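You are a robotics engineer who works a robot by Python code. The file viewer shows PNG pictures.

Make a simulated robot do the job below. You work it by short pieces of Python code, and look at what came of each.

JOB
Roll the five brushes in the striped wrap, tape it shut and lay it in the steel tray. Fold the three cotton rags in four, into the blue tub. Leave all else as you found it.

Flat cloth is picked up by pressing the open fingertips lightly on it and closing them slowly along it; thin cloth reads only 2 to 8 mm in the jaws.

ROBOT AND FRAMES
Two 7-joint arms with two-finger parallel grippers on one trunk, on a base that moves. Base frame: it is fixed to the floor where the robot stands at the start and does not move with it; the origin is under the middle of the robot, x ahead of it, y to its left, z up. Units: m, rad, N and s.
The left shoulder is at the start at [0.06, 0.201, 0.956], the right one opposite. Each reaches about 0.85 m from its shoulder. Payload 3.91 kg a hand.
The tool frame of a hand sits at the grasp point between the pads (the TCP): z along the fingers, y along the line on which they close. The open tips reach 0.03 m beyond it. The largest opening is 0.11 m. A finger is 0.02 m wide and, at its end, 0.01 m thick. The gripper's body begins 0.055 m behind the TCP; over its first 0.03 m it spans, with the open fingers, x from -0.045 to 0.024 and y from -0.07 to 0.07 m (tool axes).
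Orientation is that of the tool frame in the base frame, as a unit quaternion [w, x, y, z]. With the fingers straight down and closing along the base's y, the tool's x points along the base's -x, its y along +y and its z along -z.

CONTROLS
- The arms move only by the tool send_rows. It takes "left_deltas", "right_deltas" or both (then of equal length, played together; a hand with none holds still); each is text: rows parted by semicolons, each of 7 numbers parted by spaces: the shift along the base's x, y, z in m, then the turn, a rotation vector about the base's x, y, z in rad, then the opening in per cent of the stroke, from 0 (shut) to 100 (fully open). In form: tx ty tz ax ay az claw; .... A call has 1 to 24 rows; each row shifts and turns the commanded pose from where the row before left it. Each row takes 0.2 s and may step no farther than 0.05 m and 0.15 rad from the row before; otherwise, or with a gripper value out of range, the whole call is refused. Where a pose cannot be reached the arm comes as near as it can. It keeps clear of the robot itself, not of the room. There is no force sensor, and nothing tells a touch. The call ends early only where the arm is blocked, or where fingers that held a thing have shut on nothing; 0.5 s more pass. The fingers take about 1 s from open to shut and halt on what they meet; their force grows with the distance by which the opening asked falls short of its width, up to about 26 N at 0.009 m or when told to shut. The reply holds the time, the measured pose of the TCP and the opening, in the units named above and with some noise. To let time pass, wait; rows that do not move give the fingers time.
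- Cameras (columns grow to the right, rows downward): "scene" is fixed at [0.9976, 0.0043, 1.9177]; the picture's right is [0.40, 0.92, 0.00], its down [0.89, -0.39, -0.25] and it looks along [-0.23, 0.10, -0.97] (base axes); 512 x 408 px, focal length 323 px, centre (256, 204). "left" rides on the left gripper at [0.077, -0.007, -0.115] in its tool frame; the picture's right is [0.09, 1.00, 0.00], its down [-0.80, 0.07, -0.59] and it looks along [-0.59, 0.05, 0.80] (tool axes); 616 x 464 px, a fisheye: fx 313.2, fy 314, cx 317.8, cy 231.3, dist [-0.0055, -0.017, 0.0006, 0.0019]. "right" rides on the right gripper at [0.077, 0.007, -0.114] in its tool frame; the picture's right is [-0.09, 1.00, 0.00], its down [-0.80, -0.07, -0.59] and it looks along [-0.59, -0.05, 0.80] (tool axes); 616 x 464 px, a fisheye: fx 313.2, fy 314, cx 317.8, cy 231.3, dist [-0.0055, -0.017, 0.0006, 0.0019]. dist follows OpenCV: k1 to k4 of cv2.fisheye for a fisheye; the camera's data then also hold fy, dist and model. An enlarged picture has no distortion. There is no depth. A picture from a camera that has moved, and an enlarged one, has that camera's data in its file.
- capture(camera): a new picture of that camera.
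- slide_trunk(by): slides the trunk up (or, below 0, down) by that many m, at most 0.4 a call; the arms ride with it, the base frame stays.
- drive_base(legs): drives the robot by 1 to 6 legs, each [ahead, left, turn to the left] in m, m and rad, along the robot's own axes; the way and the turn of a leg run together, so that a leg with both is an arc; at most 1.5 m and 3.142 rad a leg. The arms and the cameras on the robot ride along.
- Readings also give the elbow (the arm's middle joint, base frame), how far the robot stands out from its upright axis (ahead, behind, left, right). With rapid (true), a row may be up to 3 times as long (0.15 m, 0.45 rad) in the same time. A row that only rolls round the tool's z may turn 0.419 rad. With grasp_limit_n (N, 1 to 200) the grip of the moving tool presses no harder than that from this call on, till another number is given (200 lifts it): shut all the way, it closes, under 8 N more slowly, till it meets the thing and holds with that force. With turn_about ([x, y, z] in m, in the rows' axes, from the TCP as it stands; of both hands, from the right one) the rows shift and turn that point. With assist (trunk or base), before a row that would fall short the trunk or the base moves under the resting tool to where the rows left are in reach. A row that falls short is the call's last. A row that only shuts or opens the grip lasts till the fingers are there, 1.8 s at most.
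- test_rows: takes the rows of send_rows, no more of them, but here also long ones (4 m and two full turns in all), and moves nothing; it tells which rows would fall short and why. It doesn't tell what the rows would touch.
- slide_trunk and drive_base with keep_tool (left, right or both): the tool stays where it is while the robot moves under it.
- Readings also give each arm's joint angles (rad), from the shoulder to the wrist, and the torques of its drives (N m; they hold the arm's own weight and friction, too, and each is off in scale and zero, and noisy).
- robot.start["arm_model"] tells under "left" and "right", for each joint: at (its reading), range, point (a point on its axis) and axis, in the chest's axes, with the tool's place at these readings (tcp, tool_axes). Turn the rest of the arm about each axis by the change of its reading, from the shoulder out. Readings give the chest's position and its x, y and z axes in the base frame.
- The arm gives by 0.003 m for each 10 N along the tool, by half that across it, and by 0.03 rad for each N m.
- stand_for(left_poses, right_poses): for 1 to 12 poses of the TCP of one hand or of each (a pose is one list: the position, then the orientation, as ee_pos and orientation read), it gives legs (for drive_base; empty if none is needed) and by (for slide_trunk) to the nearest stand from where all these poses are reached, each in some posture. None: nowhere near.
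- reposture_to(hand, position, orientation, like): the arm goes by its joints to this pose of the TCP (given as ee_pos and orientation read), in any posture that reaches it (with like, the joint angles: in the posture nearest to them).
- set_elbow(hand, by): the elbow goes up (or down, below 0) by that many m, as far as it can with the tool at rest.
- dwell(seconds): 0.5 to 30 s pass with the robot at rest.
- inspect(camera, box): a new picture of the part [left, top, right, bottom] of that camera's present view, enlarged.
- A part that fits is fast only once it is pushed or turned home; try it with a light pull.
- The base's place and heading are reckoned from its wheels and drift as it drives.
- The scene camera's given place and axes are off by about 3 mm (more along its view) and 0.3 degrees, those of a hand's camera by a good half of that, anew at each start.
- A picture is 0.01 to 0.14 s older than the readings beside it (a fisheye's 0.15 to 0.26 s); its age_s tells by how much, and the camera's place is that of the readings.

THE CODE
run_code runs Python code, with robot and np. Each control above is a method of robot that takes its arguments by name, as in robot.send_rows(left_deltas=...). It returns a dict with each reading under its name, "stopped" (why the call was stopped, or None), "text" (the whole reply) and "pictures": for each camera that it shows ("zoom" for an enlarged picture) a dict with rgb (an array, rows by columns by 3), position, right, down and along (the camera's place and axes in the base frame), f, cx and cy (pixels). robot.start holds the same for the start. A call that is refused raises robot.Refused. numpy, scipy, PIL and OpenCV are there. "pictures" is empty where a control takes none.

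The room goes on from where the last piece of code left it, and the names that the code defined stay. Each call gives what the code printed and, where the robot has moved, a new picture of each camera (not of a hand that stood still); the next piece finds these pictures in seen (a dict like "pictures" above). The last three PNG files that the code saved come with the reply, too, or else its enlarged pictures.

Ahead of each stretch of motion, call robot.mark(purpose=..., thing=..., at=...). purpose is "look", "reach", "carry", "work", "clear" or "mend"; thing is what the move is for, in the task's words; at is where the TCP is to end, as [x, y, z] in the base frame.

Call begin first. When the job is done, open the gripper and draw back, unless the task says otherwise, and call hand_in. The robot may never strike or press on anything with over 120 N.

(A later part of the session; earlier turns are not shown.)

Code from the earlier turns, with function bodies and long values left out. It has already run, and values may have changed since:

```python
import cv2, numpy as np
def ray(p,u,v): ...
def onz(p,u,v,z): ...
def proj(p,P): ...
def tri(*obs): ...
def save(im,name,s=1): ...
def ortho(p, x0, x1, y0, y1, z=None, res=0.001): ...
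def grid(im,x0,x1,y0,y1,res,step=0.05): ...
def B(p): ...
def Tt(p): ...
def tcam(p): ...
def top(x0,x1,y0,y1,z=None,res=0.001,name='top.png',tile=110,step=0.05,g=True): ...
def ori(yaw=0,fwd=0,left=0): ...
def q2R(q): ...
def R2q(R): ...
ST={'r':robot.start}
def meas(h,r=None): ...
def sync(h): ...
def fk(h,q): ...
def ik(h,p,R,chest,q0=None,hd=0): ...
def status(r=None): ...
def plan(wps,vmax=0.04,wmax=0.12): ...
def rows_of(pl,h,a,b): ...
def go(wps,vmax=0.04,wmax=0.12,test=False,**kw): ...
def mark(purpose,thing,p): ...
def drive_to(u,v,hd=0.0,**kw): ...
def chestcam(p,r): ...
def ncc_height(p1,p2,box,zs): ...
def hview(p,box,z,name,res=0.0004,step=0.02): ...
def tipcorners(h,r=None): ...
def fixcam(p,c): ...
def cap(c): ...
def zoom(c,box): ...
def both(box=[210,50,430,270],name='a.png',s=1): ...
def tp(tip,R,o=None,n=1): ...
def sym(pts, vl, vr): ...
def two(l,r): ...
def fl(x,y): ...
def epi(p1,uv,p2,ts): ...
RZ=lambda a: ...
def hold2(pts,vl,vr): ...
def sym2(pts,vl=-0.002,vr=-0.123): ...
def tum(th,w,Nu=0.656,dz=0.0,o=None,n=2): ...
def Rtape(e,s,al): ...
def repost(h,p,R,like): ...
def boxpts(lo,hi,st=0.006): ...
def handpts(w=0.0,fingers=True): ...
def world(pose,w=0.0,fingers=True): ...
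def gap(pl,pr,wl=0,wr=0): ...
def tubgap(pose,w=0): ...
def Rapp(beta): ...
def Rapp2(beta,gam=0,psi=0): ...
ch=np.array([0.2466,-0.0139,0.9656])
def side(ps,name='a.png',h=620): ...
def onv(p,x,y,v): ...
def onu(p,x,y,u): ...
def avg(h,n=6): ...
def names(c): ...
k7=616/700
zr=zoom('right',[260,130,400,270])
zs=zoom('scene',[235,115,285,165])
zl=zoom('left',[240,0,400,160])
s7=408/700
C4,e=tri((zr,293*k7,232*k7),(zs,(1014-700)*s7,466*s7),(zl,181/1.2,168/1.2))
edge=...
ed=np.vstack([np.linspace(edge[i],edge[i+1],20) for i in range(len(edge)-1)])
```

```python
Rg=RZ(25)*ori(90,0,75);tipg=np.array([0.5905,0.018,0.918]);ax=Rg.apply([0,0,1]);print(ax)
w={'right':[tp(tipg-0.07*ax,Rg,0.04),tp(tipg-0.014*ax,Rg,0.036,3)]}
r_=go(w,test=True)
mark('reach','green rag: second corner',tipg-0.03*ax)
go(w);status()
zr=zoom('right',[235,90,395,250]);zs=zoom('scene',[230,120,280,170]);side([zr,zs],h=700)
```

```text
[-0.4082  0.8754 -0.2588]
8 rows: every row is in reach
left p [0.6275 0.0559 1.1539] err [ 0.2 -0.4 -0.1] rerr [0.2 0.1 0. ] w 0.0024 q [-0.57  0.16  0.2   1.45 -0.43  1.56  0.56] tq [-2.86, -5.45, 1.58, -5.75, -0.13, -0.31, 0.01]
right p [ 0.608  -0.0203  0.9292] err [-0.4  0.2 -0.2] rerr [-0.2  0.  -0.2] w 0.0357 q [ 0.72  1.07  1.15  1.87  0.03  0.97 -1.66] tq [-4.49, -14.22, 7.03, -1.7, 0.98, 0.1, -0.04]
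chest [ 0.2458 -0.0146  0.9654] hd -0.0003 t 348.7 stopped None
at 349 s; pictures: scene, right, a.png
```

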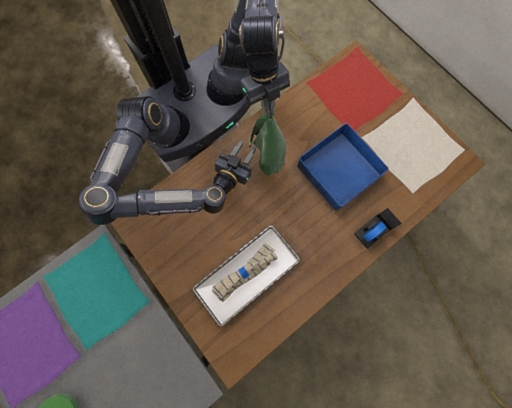

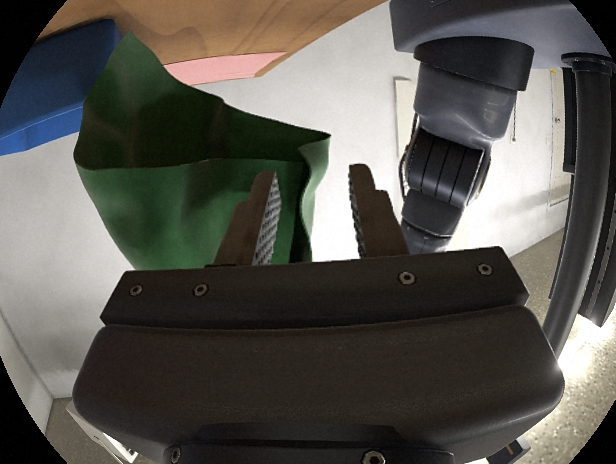

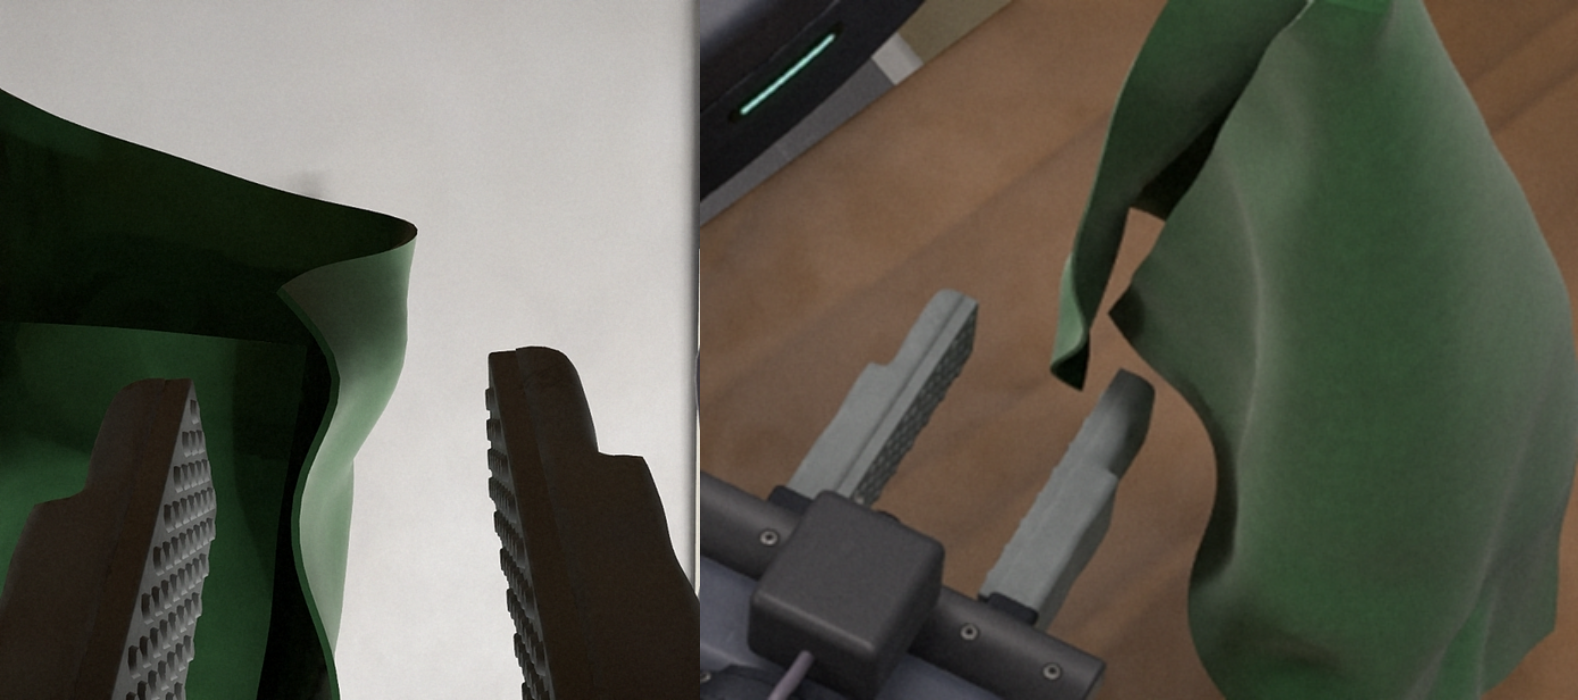

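```python
go({'right':[tp(tipg+0.001*ax+[-0.002,-0.001,-0.001],Rg,0.032,2),(None,None,0.0)]},grasp_limit_n=20);status()
assert 0.0002<ST['r']['right_width']<0.004
zr=zoom('right',[235,90,395,250]);zs=zoom('scene',[230,120,280,170]);side([zr,zs],h=700)
```

```text
left p [0.6275 0.0558 1.1539] err [ 0.1 -0.5 -0.1] rerr [0.2 0.1 0. ] w 0.0024 q [-0.57  0.16  0.2   1.45 -0.43  1.56  0.56] tq [-3.01, -5.65, 1.93, -5.78, -0.15, -0.33, 0.05]
right p [ 0.6001 -0.0087  0.9241] err [-0.2 -0.4 -0.4] rerr [ 0.3 -0.  -0.2] w 0.002 q [ 0.71  1.09  1.14  1.9   0.03  0.92 -1.66] tq [-4.31, -13.96, 7.08, -1.0, 0.94, 0.06, -0.01]
chest [ 0.2457 -0.0145  0.9654] hd -0.0003 t 351.2 stopped None
at 351 s; pictures: scene, right, a.png
```

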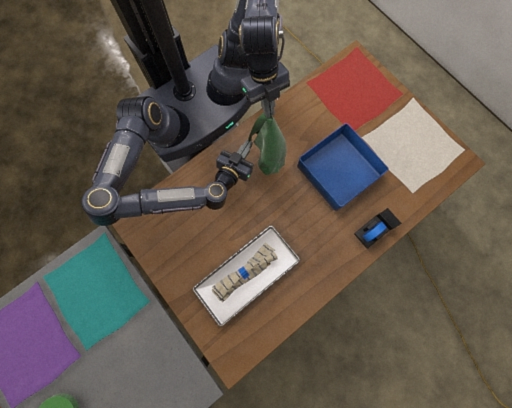

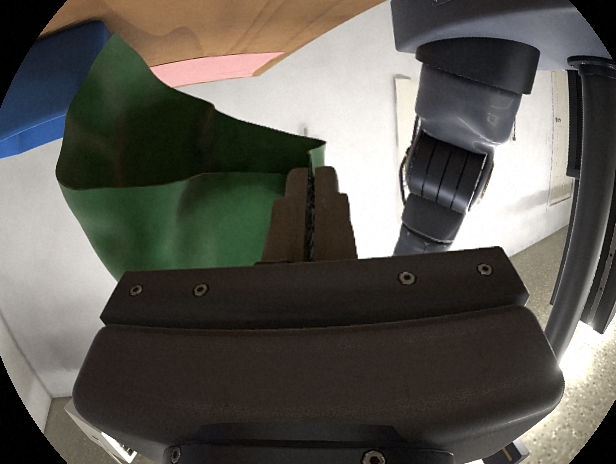

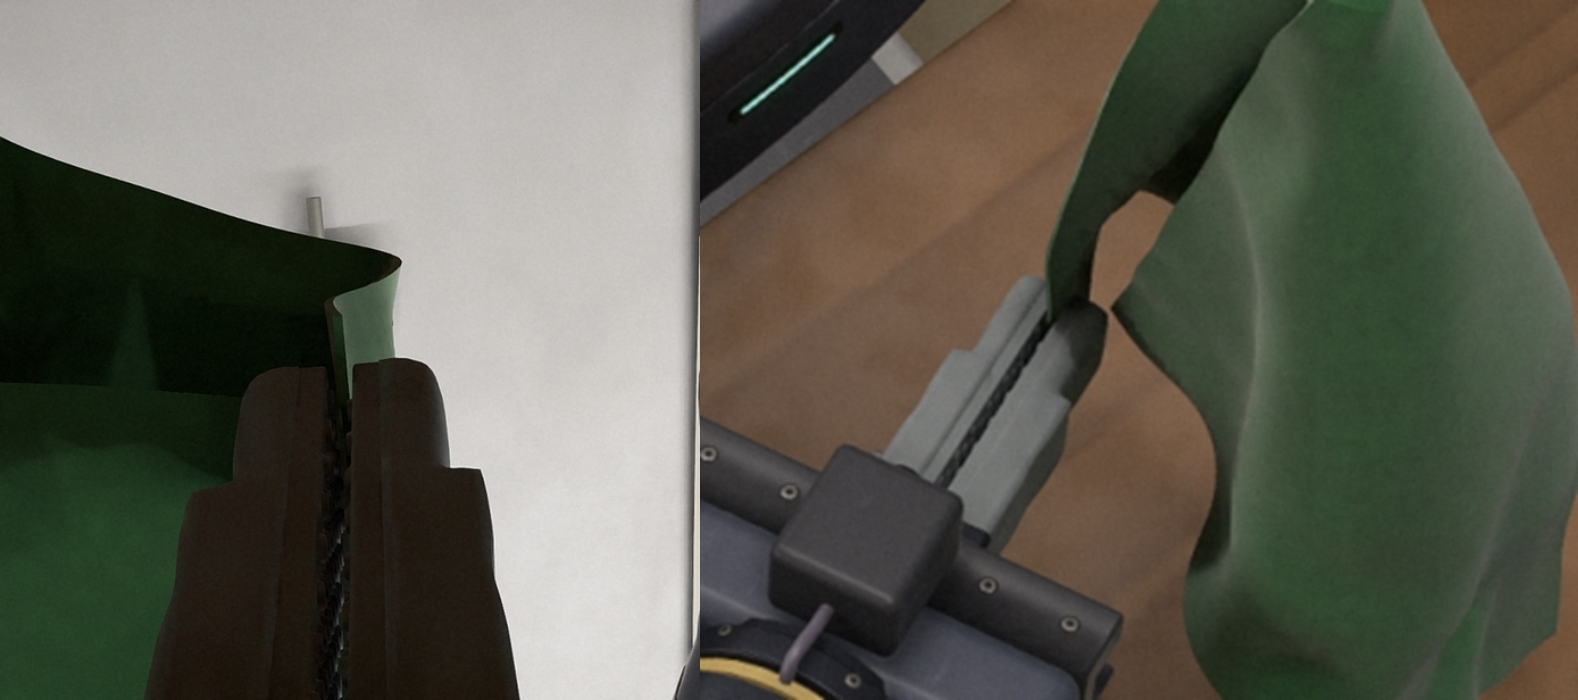

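```python
w=two([tp((0.632,0.057,1.115),RZ(83)*ori(-90,0,-11),None),tp((0.628,0.058,1.095),ori(-4,6,-10),None),tp((0.62,0.06,1.06),ori(0,0,-20),None,6)],
      [tp((0.598,-0.035,0.924),RZ(17)*ori(90,0,62),None),tp((0.61,-0.10,0.952),RZ(8)*ori(90,0,42),None),tp((0.62,-0.16,1.06),ori(90,0,10),None)])
pp=plan(w,0.035,0.12)
tl=pp['left'][0]+pp['left'][1].apply([0,0,0.03]);tr_=pp['right'][0]+pp['right'][1].apply([0,0,0.03])
print(np.linalg.norm(tl-tr_,axis=1).round(3))
r_=go(w,vmax=0.035,test=True)
assert np.linalg.norm(tl-tr_,axis=1).max()<0.223 and 'every row' in r_['text']
mark('work','green rag: spread it',w['right'][-1][0])
go(w,vmax=0.035);status()
zs=zoom('scene',[190,105,300,205]);save(zs['rgb'],'a.png',2)
```

```text
[0.217 0.216 0.215 0.215 0.215 0.215 0.215 0.214 0.21  0.206 0.206 0.21  0.216 0.22 ]
13 rows: every row is in reach
left p [0.62   0.0702 1.088 ] err [-0.  -0.1 -0.2] rerr [-0.2 -0.2 -0.2] w 0.0027 q [-0.36  0.12  0.1   1.63 -0.01  1.39  0.46] tq [-2.18, -5.68, 1.37, -5.33, -0.13, 0.06, 0.0]
right p [ 0.6205 -0.1654  1.0894] err [ 0.5 -0.2 -0.1] rerr [ 0.3 -0.2 -0. ] w 0.002 q [ 0.64  0.19  1.18  1.6  -0.32  1.56 -1.01] tq [-1.53, -9.31, 2.74, -6.0, -0.27, 0.03, -0.05]
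chest [ 0.2454 -0.0143  0.9654] hd -0.0003 t 355.2 stopped None
at 355 s; pictures: scene, right, left, a.png
```

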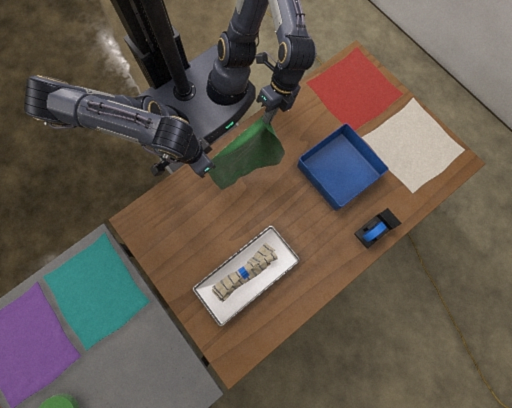

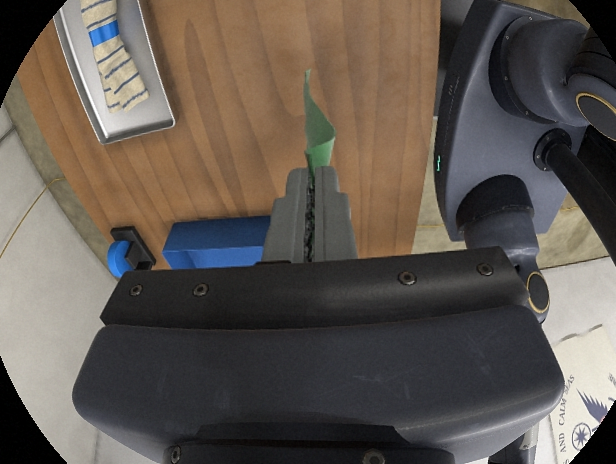

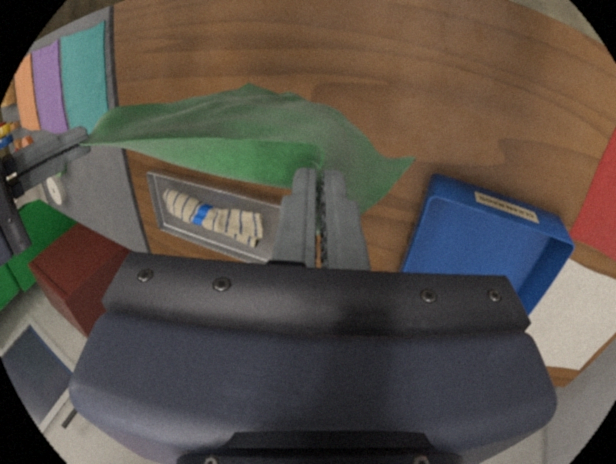

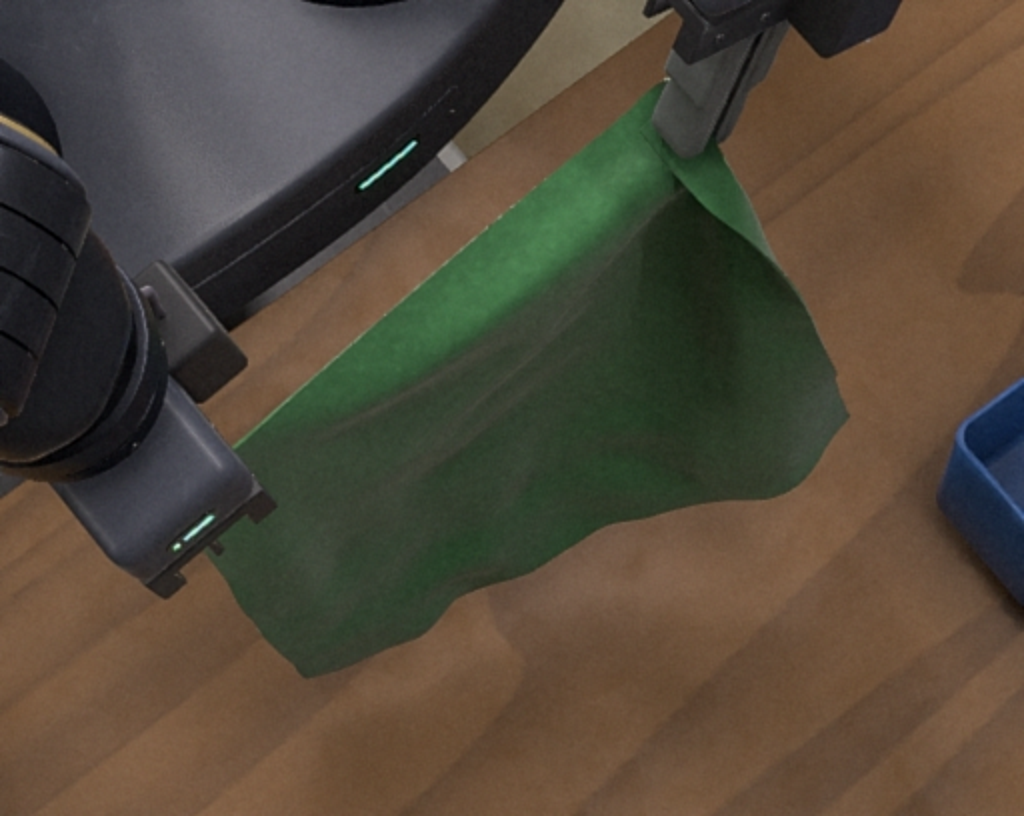

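```python
pl=cap('left');pr=cap('right');zs=zoom('scene',[190,105,300,205])
print('C3',tri((pl,415,158),(zs,848/2,413/2)))
print('C2',tri((pl,250,85),(pr,308,70),(zs,310/2,677/2)))
print('lobe',tri((pl,365,208),(zs,785/2,495/2)))
zl=zoom('left',[70,40,450,260]);save(zl['rgb'],'a.png',1.6)
```

```text
C3 (array([0.6759, 0.1081, 0.835 ]), [0.0027, 0.0027])
C2 (array([ 0.6237, -0.1425,  0.8057]), [0.0038, 0.005, 0.0069])
lobe (array([0.7122, 0.0549, 0.9059]), [0.0124, 0.0124])
at 357 s; pictures: a.png
```

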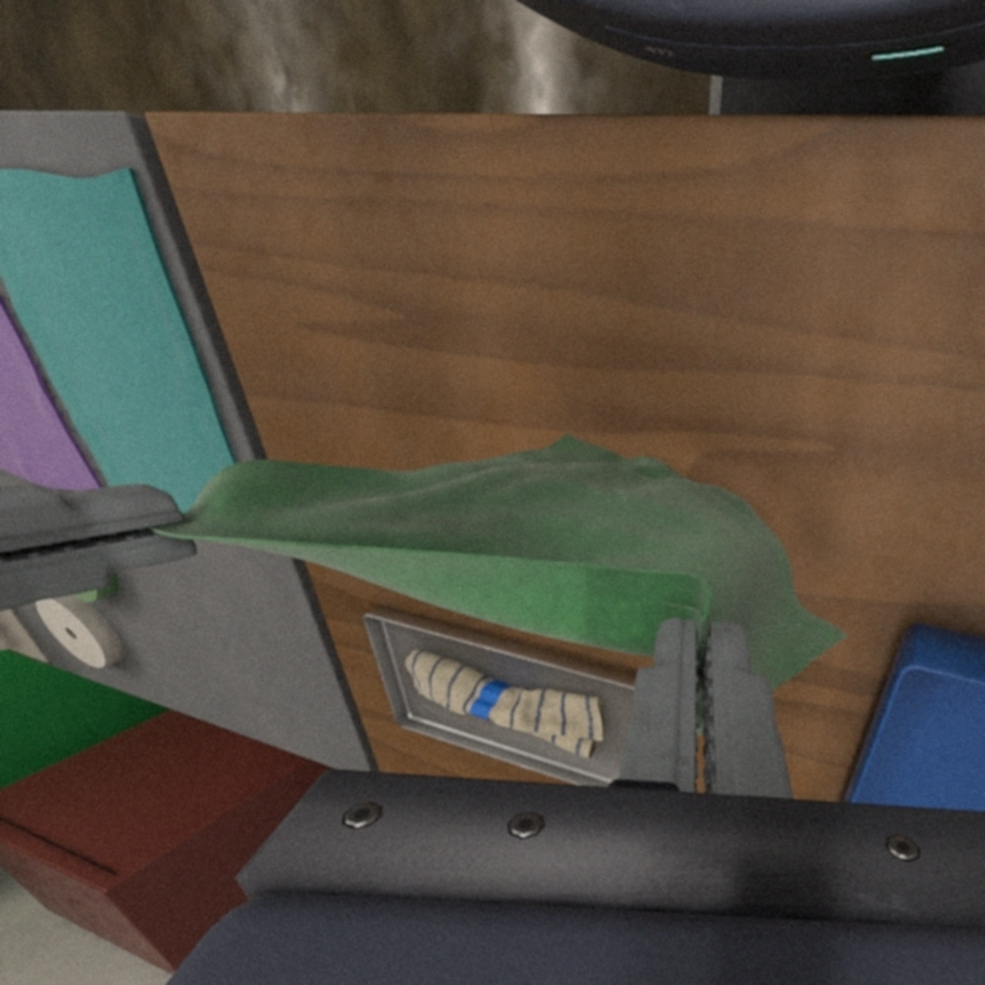

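```python
vl,vr=0.040,-0.182
seq=[(0.54,1.05,-5,15,3),(0.52,1.022,-10,30,3),(0.59,0.990,-18,35,3),(0.68,0.940,-22,30,4),(0.755,0.885,-20,20,4)]
w={'left':[tp((u,vl,z),ori(y_,f_,-18),None,n_) for u,z,f_,y_,n_ in seq],'right':[tp((u,vr,z-0.003),ori(90,f_,8),None,n_) for u,z,f_,y_,n_ in seq]}
print([gap(a,b_) for a,b_ in zip(w['left'],w['right'])],[tubgap(a) for a in w['left']])
r_=go(w,test=True)
assert 'every row' in r_['text']
mark('work','green rag: lay its lower half down',w['right'][-1][0])
go(w);status()
top(0.48,0.82,-0.26,0.16,0.763,0.0004,'top.png',tile=90,step=0.02)
```

```text
[0.1493, 0.1493, 0.1492, 0.1479, 0.1481] [None, None, 0.322, 0.175, 0.095]
17 rows: every row is in reach
left p [0.7653 0.0491 0.9112] err [ 0.2 -0.  -0.6] rerr [ 0.1 -0.1 -0. ] w 0.0027 q [-0.18  0.85  0.06  1.14  0.    1.49  0.64] tq [-6.85, -13.6, 1.94, -4.74, 0.19, 0.25, 0.02]
right p [ 0.7654 -0.1863  0.9093] err [ 0.2 -0.2 -0.6] rerr [ 0.  -0.1  0.1] w 0.002 q [ 0.32  0.93  0.84  1.15 -0.68  1.72 -1.05] tq [-4.97, -18.34, 5.2, -3.55, 0.27, 0.3, -0.05]
chest [ 0.2467 -0.0145  0.9651] hd -0.0003 t 361.3 stopped None
at 361 s; pictures: scene, right, left, top.png
```

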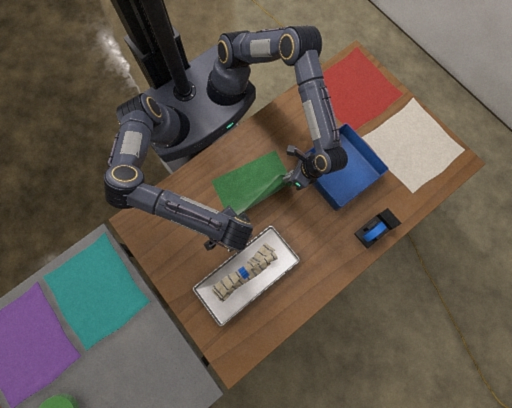

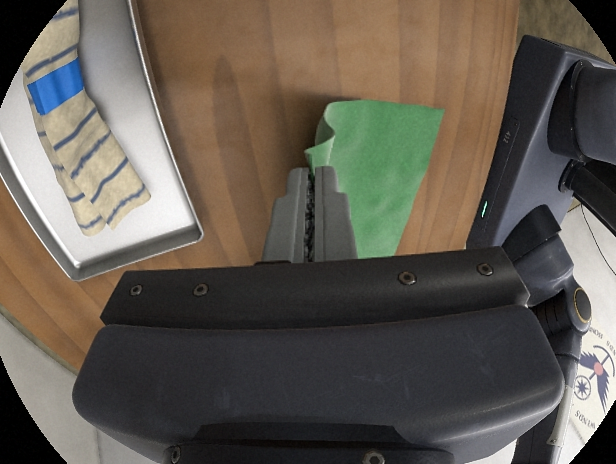

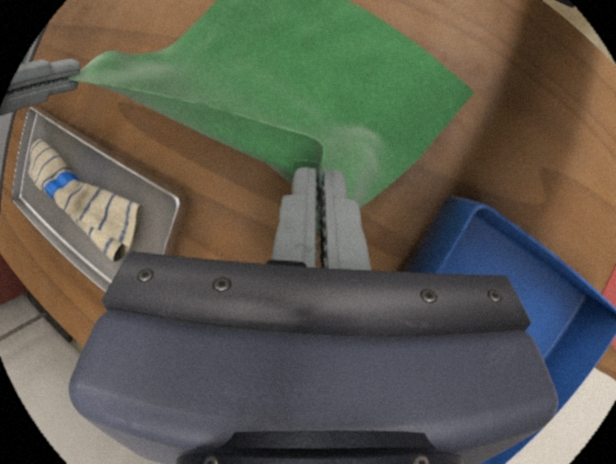

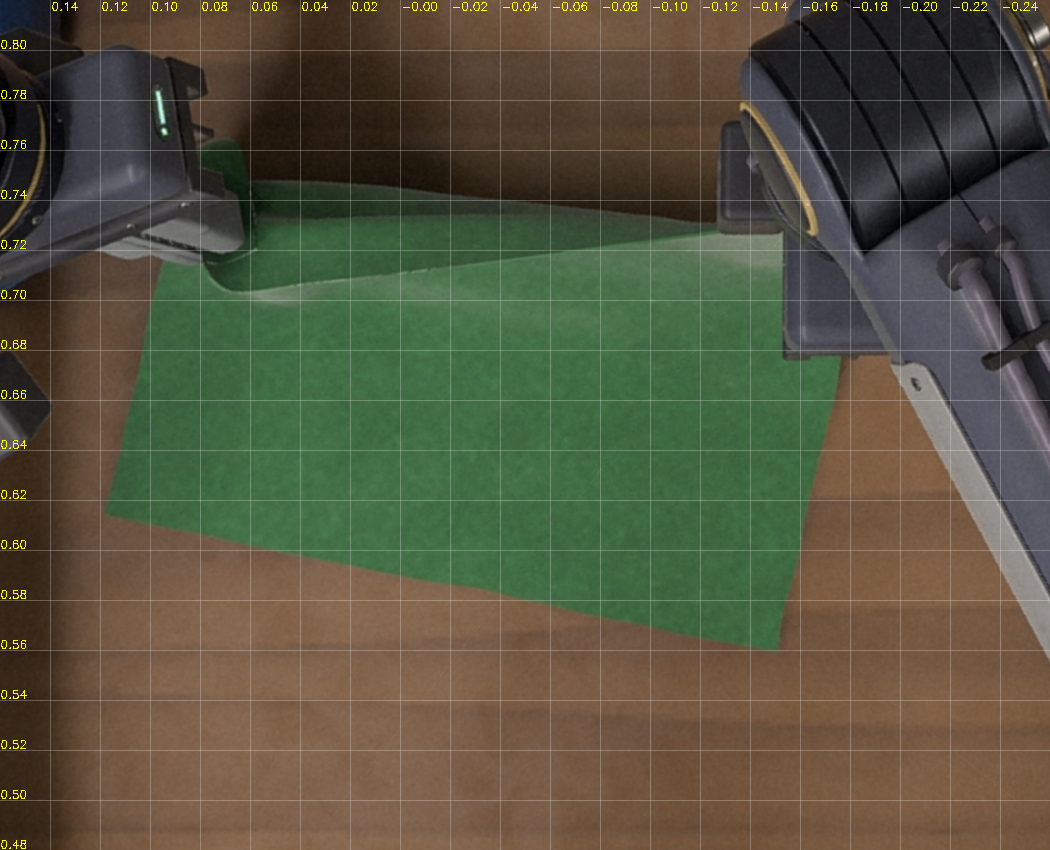

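```python
pl=cap('left');pr=cap('right')
print(onz(pl,474,92,0.763).round(4),onz(pr,444,110,0.763).round(4))
C3=np.array([0.616,0.119]);C2=np.array([0.561,-0.151]);ev=(C3-C2)/np.linalg.norm(C3-C2);dv=np.array([ev[1],-ev[0]]);psi=np.degrees(np.arctan2(dv[1],dv[0]));print(psi)
PL=C3-0.040*ev+0.015*dv;PR=C2+0.014*ev+0.014*dv
def P3(P,s,z): return np.r_[P+s*dv,z]
w=two([tp(P3(PL,0.095,0.870),RZ(psi*.4)*ori(12,-12,-19),None,2),tp(P3(PL,0.045,0.835),RZ(psi*.8)*ori(4,-2,-22),None,3),tp(P3(PL,0.012,0.798),RZ(psi)*ori(0,3,-25),None,3),tp(P3(PL,0.0,0.777),RZ(psi)*ori(0,3,-25),None,3)],
      [tp(P3(PR,0.115,0.872),RZ(psi*.4)*ori(90,-8,7),None,2),tp(P3(PR,0.050,0.835),RZ(psi*.8)*ori(90,8,5),None,3),tp(P3(PR,0.012,0.798),RZ(psi)*ori(90,20,3),None,3),tp(P3(PR,0.0,0.776),RZ(psi)*ori(90,24,2),None,3)])
def tipd(w,**kw):
    pp=plan(w,**kw);t_=[pp[h][0]+pp[h][1].apply([0,0,0.03]) for h in ('left','right')];return np.linalg.norm(t_[0]-t_[1],axis=1).round(3)
def chk(w):
    ch_=Tt(ST['r']['chest position']) if 'chest position' in ST['r'] else ch
    for h in w:
        q_=np.array(ST['r'][h+'_joint angles'])
        for x_ in w[h]:
            if x_ is None or x_[0] is None or x_[1] is None: continue
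            q_,e_=ik(h,x_[0],x_[1],ch_,q_)
        print(h,q_.round(2),e_)
print(tipd(w));chk(w);print([k_ for k_ in ST['r'] if 'chest' in k_])
r_=go(w,test=True)
```

```text
[0.6158 0.1168 0.763 ] [ 0.5629 -0.151   0.763 ]
-11.513831184487
[0.222 0.222 0.222 0.222 0.222 0.222 0.222 0.222 0.222 0.222 0.222 0.221 0.222]
left [ 0.14  0.55  0.24  2.09 -0.07  0.55 -0.07] 0.0
right [ 0.23  0.62  0.79  2.52 -1.72  0.95  0.6 ] 0.0
['chest position', 'chest axes']
12 rows: every row is in reach
at 361 s; pictures: scene
```

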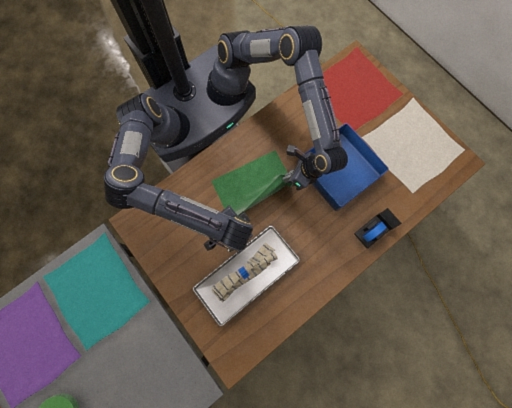

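```python
mark('work','green rag: first fold',w['right'][-1][0])
go(w);status()
top(0.50,0.80,-0.24,0.16,0.767,0.0004,'top.png',tile=90,step=0.02)
both([170,30,470,280],'a.png');
```

```text
left p [0.6237 0.0894 0.8042] err [-0.1 -0.1  0.1] rerr [ 0.1  0.1 -0.1] w 0.0024 q [ 0.13  0.54  0.22  2.09 -0.04  0.55 -0.09] tq [-3.27, -8.89, 1.64, -2.68, -0.1, -0.17, -0.15]
right p [ 0.5651 -0.1384  0.8035] err [-0.3  0.2  0.1] rerr [ 0.  -0.   0.3] w 0.002 q [ 0.11  0.56  0.65  2.52 -1.71  0.85  0.61] tq [-2.78, -9.4, 2.07, -1.85, -0.13, 0.73, -0.05]
chest [ 0.2457 -0.0141  0.9647] hd -0.0003 t 364.1 stopped None
at 364 s; pictures: scene, right, left, top.png, a.png
```

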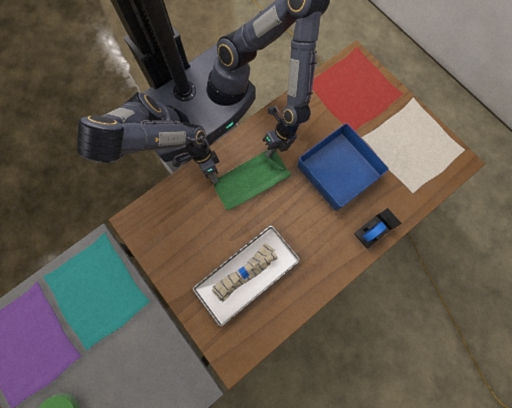

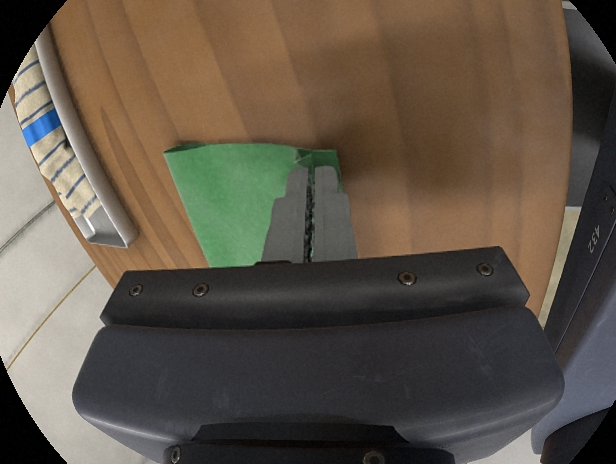

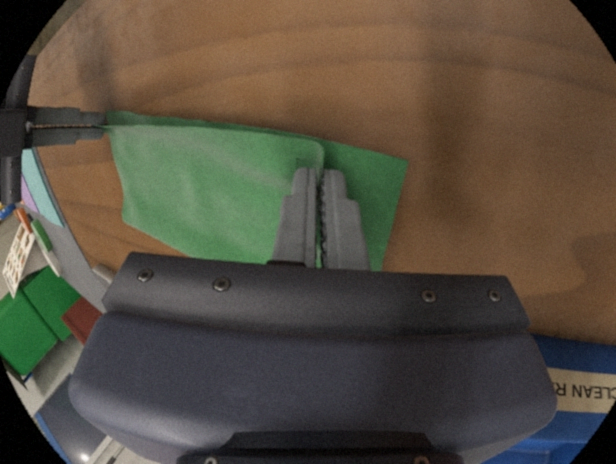

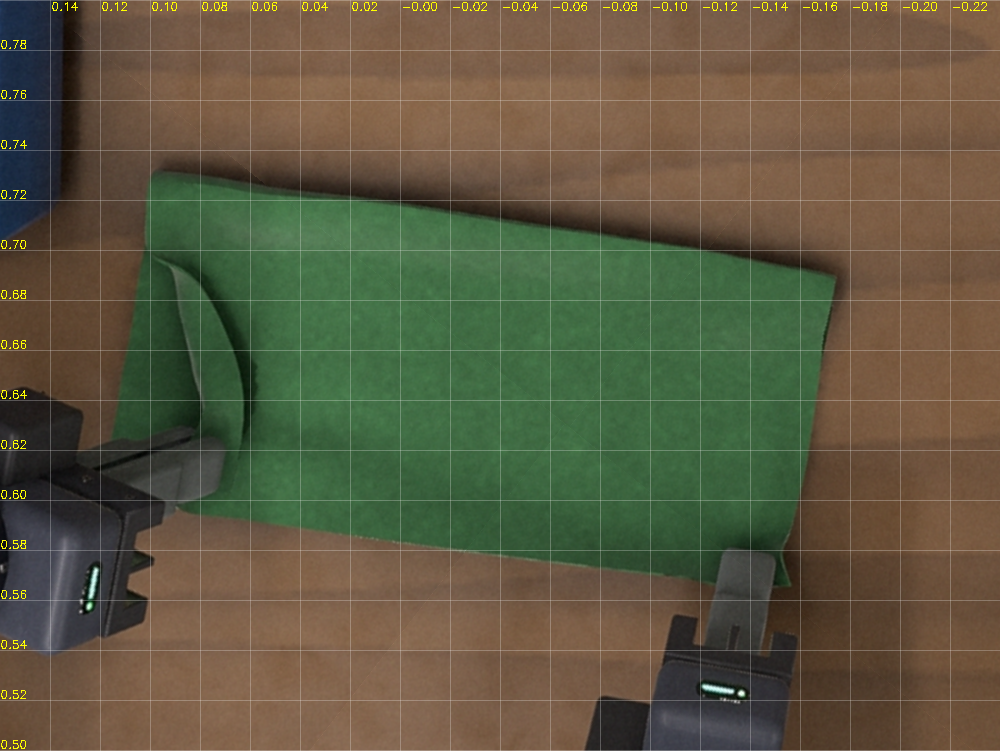

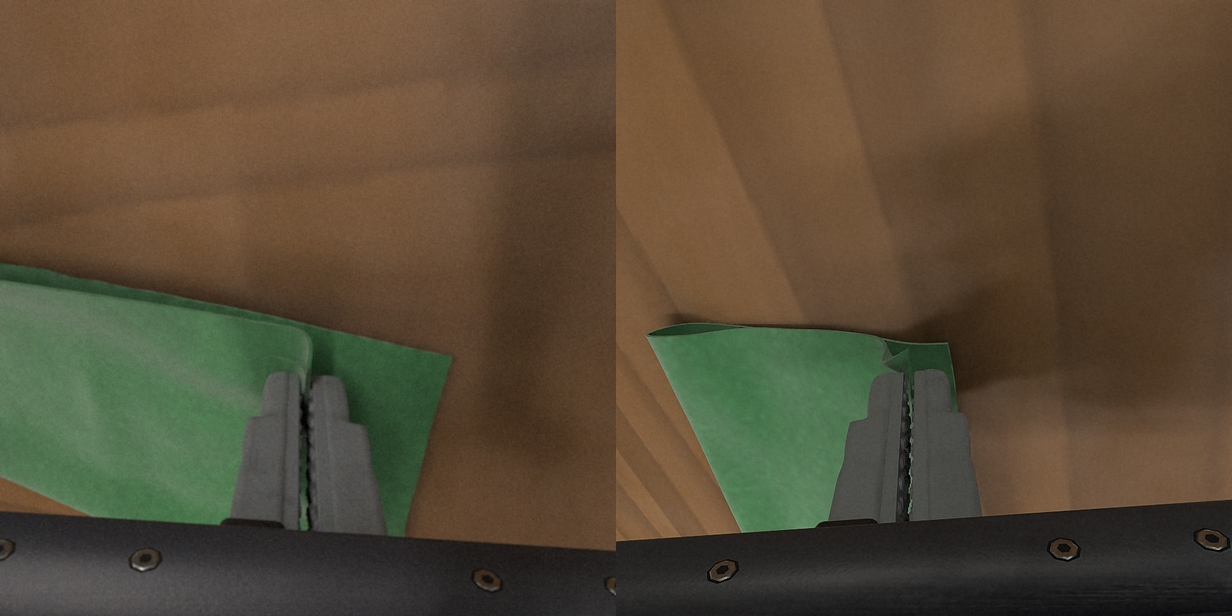

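```python
PL2=PL-0.004*dv;PR2=PR-0.003*dv
def Pq(P,s,t,z): return np.r_[P+s*dv+t*ev,z]
Z=RZ(psi)
w=two([tp(Pq(PL2,0,0,0.776),Z*ori(0,2,-34),None,2),tp(Pq(PL2,0,0.002,0.779),Z*ori(0,2,-34),0.020,2),tp(Pq(PL2,0,0.022,0.777),Z*ori(0,1,-22),0.02,2),tp(Pq(PL2,0,0.058,0.775),Z*ori(0,0,-8),0.022,3),tp(Pq(PL2,0.01,0.07,0.82),Z*ori(0,0,-4),0.034,2)],
      [tp(Pq(PR2,0,0,0.774),Z*ori(90,24,2),None,2),tp(Pq(PR2,0,0,0.776),Z*ori(90,24,2),0.018,2),tp(Pq(PR2,-0.018,0,0.775),Z*ori(90,16,1),0.018,2),tp(Pq(PR2,-0.04,0,0.776),Z*ori(90,6,0),0.02,3),tp(Pq(PR2,-0.02,-0.03,0.83),Z*ori(90,0,0),0.034,2)])
r_=go(w,test=True);assert 'every row' in r_['text']
mark('clear','green rag: first fold',w['left'][-1][0])
try: go(w)
except RuntimeError: sync('left');sync('right')
status()
top(0.50,0.80,-0.24,0.16,0.767,0.0004,'top.png',tile=90,step=0.02)
both([130,30,490,280],'a.png');
```

```text
11 rows: every row is in reach
left p [0.6427 0.1461 0.8498] err [-0.3 -0.2 -0.1] rerr [-0.1  0.2 -0. ] w 0.0337 q [-0.16  0.42  0.01  2.   -0.38  0.82  0.24] tq [-4.64, -8.06, 1.85, -4.01, -0.02, -0.17, 0.06]
right p [ 0.5487 -0.1655  0.8606] err [-0.3 -0.6  0.6] rerr [-0.  -0.4  0.1] w 0.0337 q [ 0.49  0.33  0.93  2.3  -0.75  0.95 -0.4 ] tq [-2.85, -8.07, 2.93, -3.91, -0.03, -0.09, -0.01]
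chest [ 0.2455 -0.0143  0.9647] hd -0.0003 t 367.3 stopped None
at 367 s; pictures: scene, right, left, top.png, a.png
```

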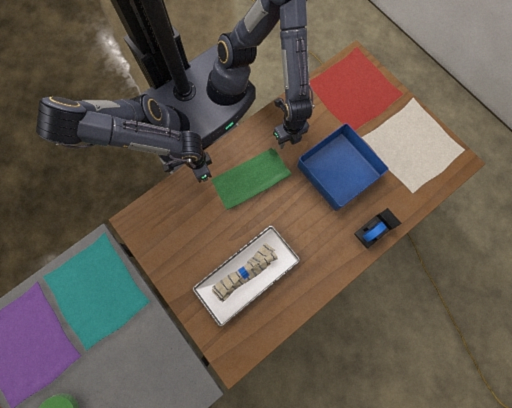

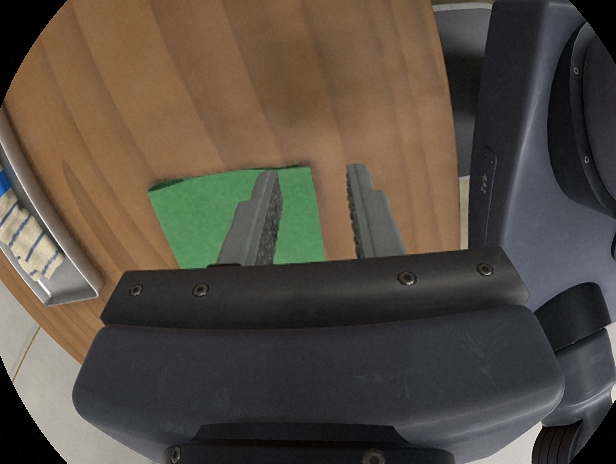

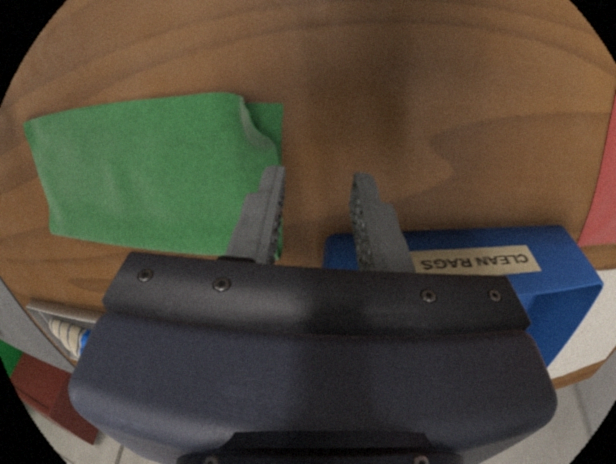

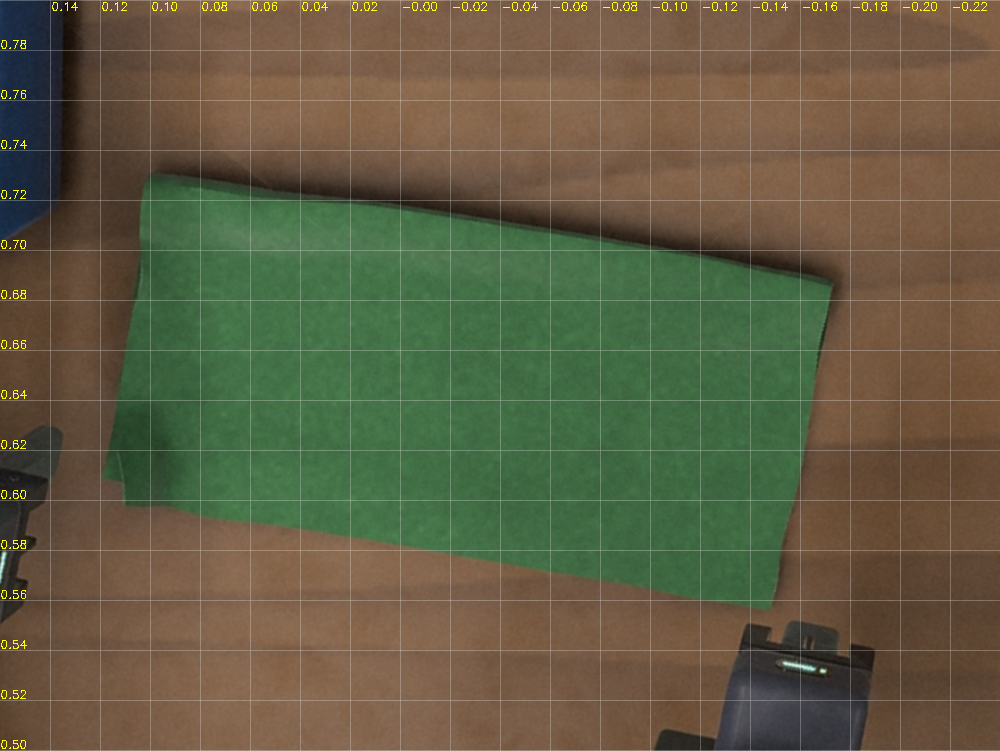

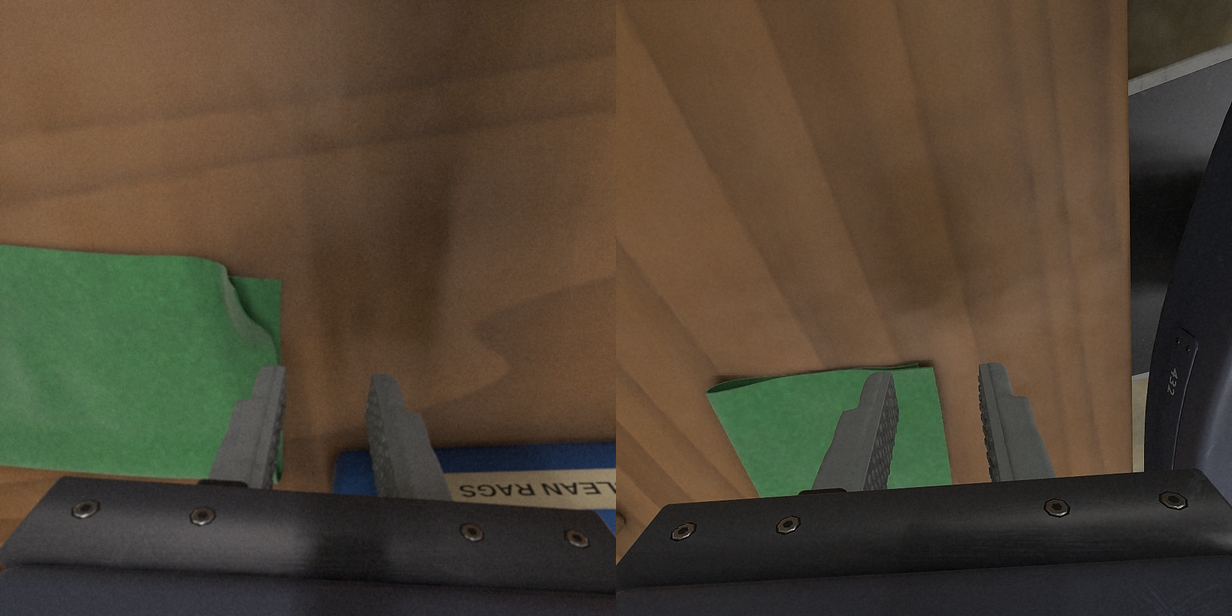

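```python
pl=cap('left')
cs=[onz(pl,*uv,z).round(4) for uv,z in [((284,103),0.763),((25,123),0.765),((51,233),0.768)]];print(cs)
Cc=np.array([0.6485,-0.0265]);psi=-9.4;Rp=RZ(psi)*ori(0)
mark('reach','green rag: middle line',np.r_[Cc,0.792])
w=two([(np.r_[Cc+[0,0.03],0.845],Rp,0.04),(np.r_[Cc,0.806],Rp,0.04,2),(np.r_[Cc,0.7915],None,None,2),(None,None,None,1),(np.r_[Cc,0.7918],None,0.0,4)],
      [((0.55,-0.25,0.885),ori(85),0.034),None,None,None,None])
go(w,grasp_limit_n=20);status()
top(0.50,0.80,-0.24,0.16,0.767,0.0004,'top.png',tile=90,step=0.02)
zl=zoom('left',[130,60,500,280]);save(zl['rgb'],'a.png',1.4)
```

```text
[array([0.6081, 0.1204, 0.763 ]), array([ 0.5583, -0.1499,  0.765 ]), array([ 0.6913, -0.189 ,  0.768 ])]
left p [ 0.6489 -0.0274  0.7923] err [ 0.4 -0.9  0.5] rerr [-0.1 -0.1  0. ] w 0.002 q [-0.55  0.83  0.    1.8  -0.44  0.75  0.75] tq [-5.57, -10.77, 1.59, -3.11, -0.09, -0.24, 0.06]
right p [ 0.5499 -0.2506  0.8852] err [-0.1 -0.6  0.2] rerr [-0.  -0.2  0.1] w 0.0337 q [ 0.87  0.06  0.94  2.26 -0.5   0.93 -1.09] tq [-1.86, -7.0, 2.35, -4.84, 0.01, -0.05, -0.05]
chest [ 0.2454 -0.0148  0.9647] hd -0.0003 t 371.3 stopped None
at 371 s; pictures: scene, right, left, top.png, a.png
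```

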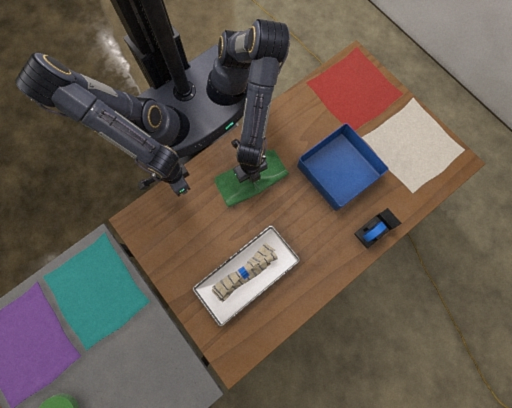

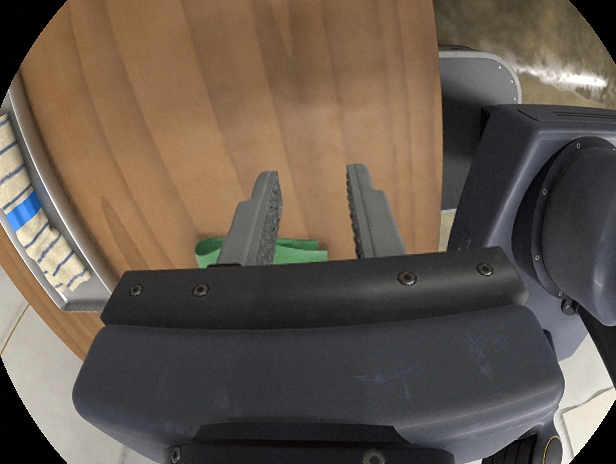

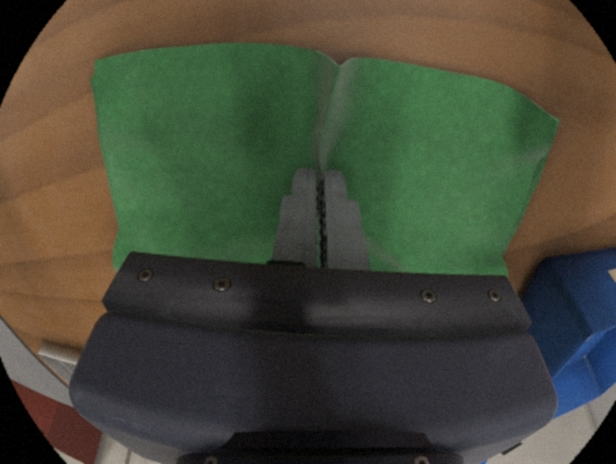

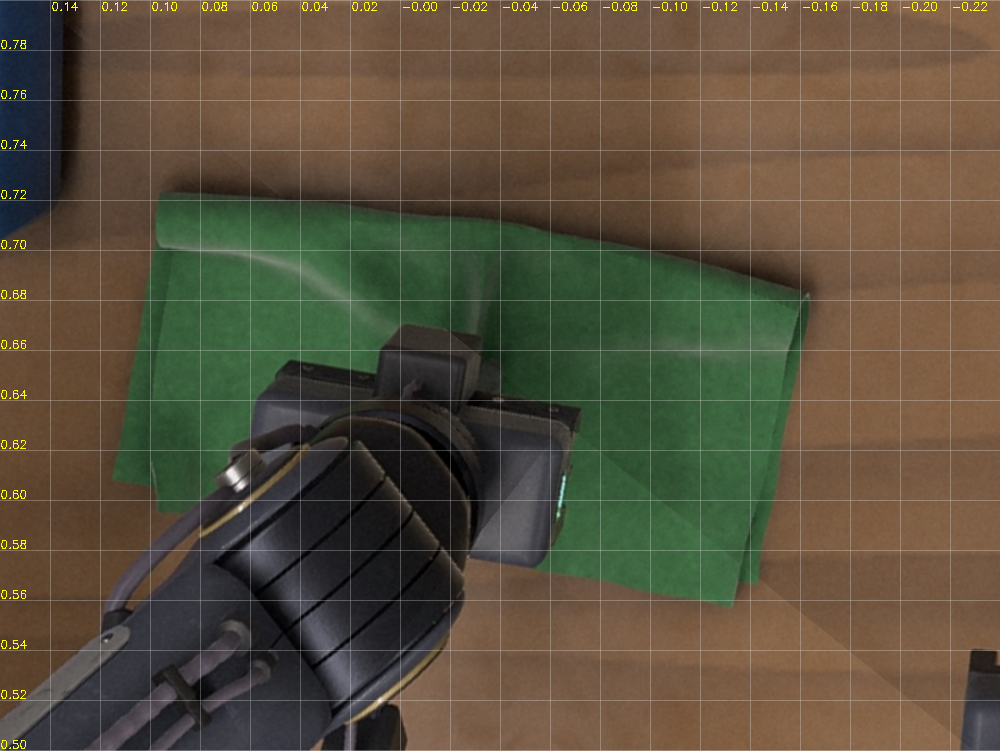

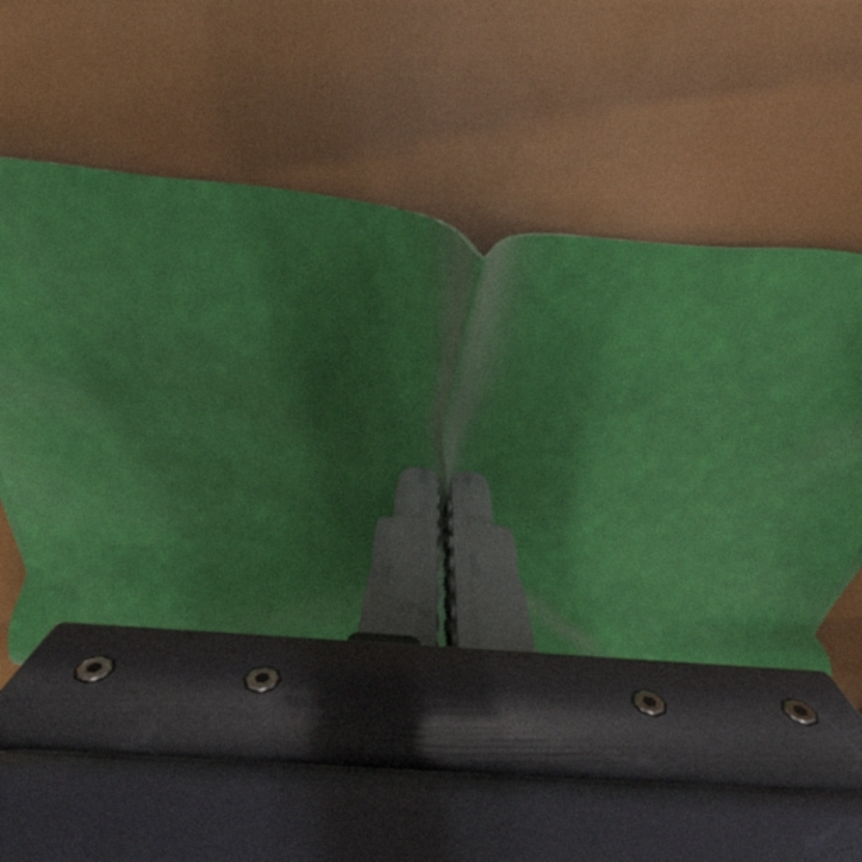

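```python
mark('mend','green rag: take both layers',np.r_[Cc,0.79])
try: go({'left':[(np.r_[Cc,0.7918],Rp,0.02,2),(np.r_[Cc,0.7916],Rp,0.042,2),(np.r_[Cc,0.7890],None,None,2),(None,None,None,1)]})
except RuntimeError: sync('left')
status()
top(0.50,0.80,-0.24,0.16,0.767,0.0005,'top.png',tile=90,step=0.02)
```

```text
left p [ 0.649  -0.0273  0.7921] err [ 0.5 -0.8  3.1] rerr [0.  0.1 0. ] w 0.0422 q [-0.55  0.83  0.    1.79 -0.44  0.76  0.74] tq [-4.01, -8.91, 1.52, -2.95, 0.03, -0.18, -0.08]
right p [ 0.5498 -0.2506  0.8851] err [-0.2 -0.6  0.1] rerr [-0.  -0.2  0.1] w 0.0337 q [ 0.87  0.06  0.94  2.26 -0.5   0.93 -1.09] tq [-1.9, -6.73, 2.3, -4.95, -0.04, -0.03, -0.02]
chest [ 0.2452 -0.0148  0.9648] hd -0.0003 t 378.3 stopped None
at 378 s; pictures: scene, left, top.png
```

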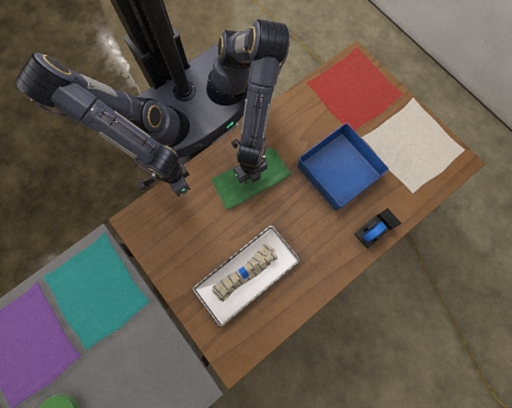

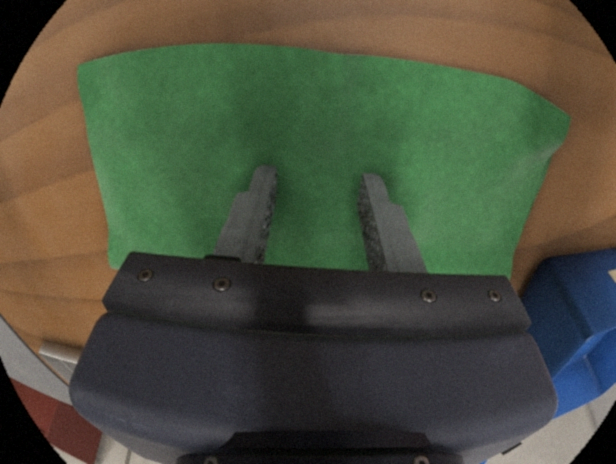

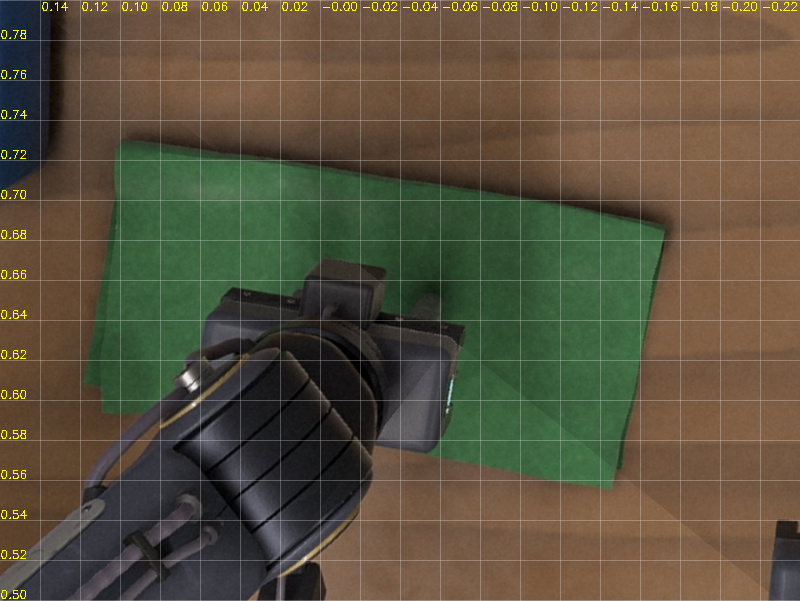

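```python
go({'left':[(np.r_[Cc,0.7892],None,0.0,5)]});status()
top(0.50,0.80,-0.24,0.16,0.767,0.0005,'top.png',tile=90,step=0.02)
zl=zoom('left',[220,20,420,220]);save(zl['rgb'],'a.png',1.2)
```

```text
left p [ 0.6489 -0.028   0.7923] err [ 0.4 -1.5  3.1] rerr [-0.1  0.  -0.1] w 0.0024 q [-0.55  0.83  0.    1.79 -0.44  0.76  0.74] tq [-3.79, -9.38, 1.34, -2.13, 0.04, -0.02, -0.07]
right p [ 0.55   -0.2507  0.8852] err [ 0.  -0.7  0.2] rerr [ 0.1 -0.2  0.1] w 0.0337 q [ 0.87  0.06  0.94  2.26 -0.5   0.93 -1.09] tq [-1.84, -7.37, 2.4, -4.7, 0.02, -0.1, -0.03]
chest [ 0.2454 -0.0149  0.9647] hd -0.0003 t 381.0 stopped None
at 381 s; pictures: scene, left, top.png, a.png
```

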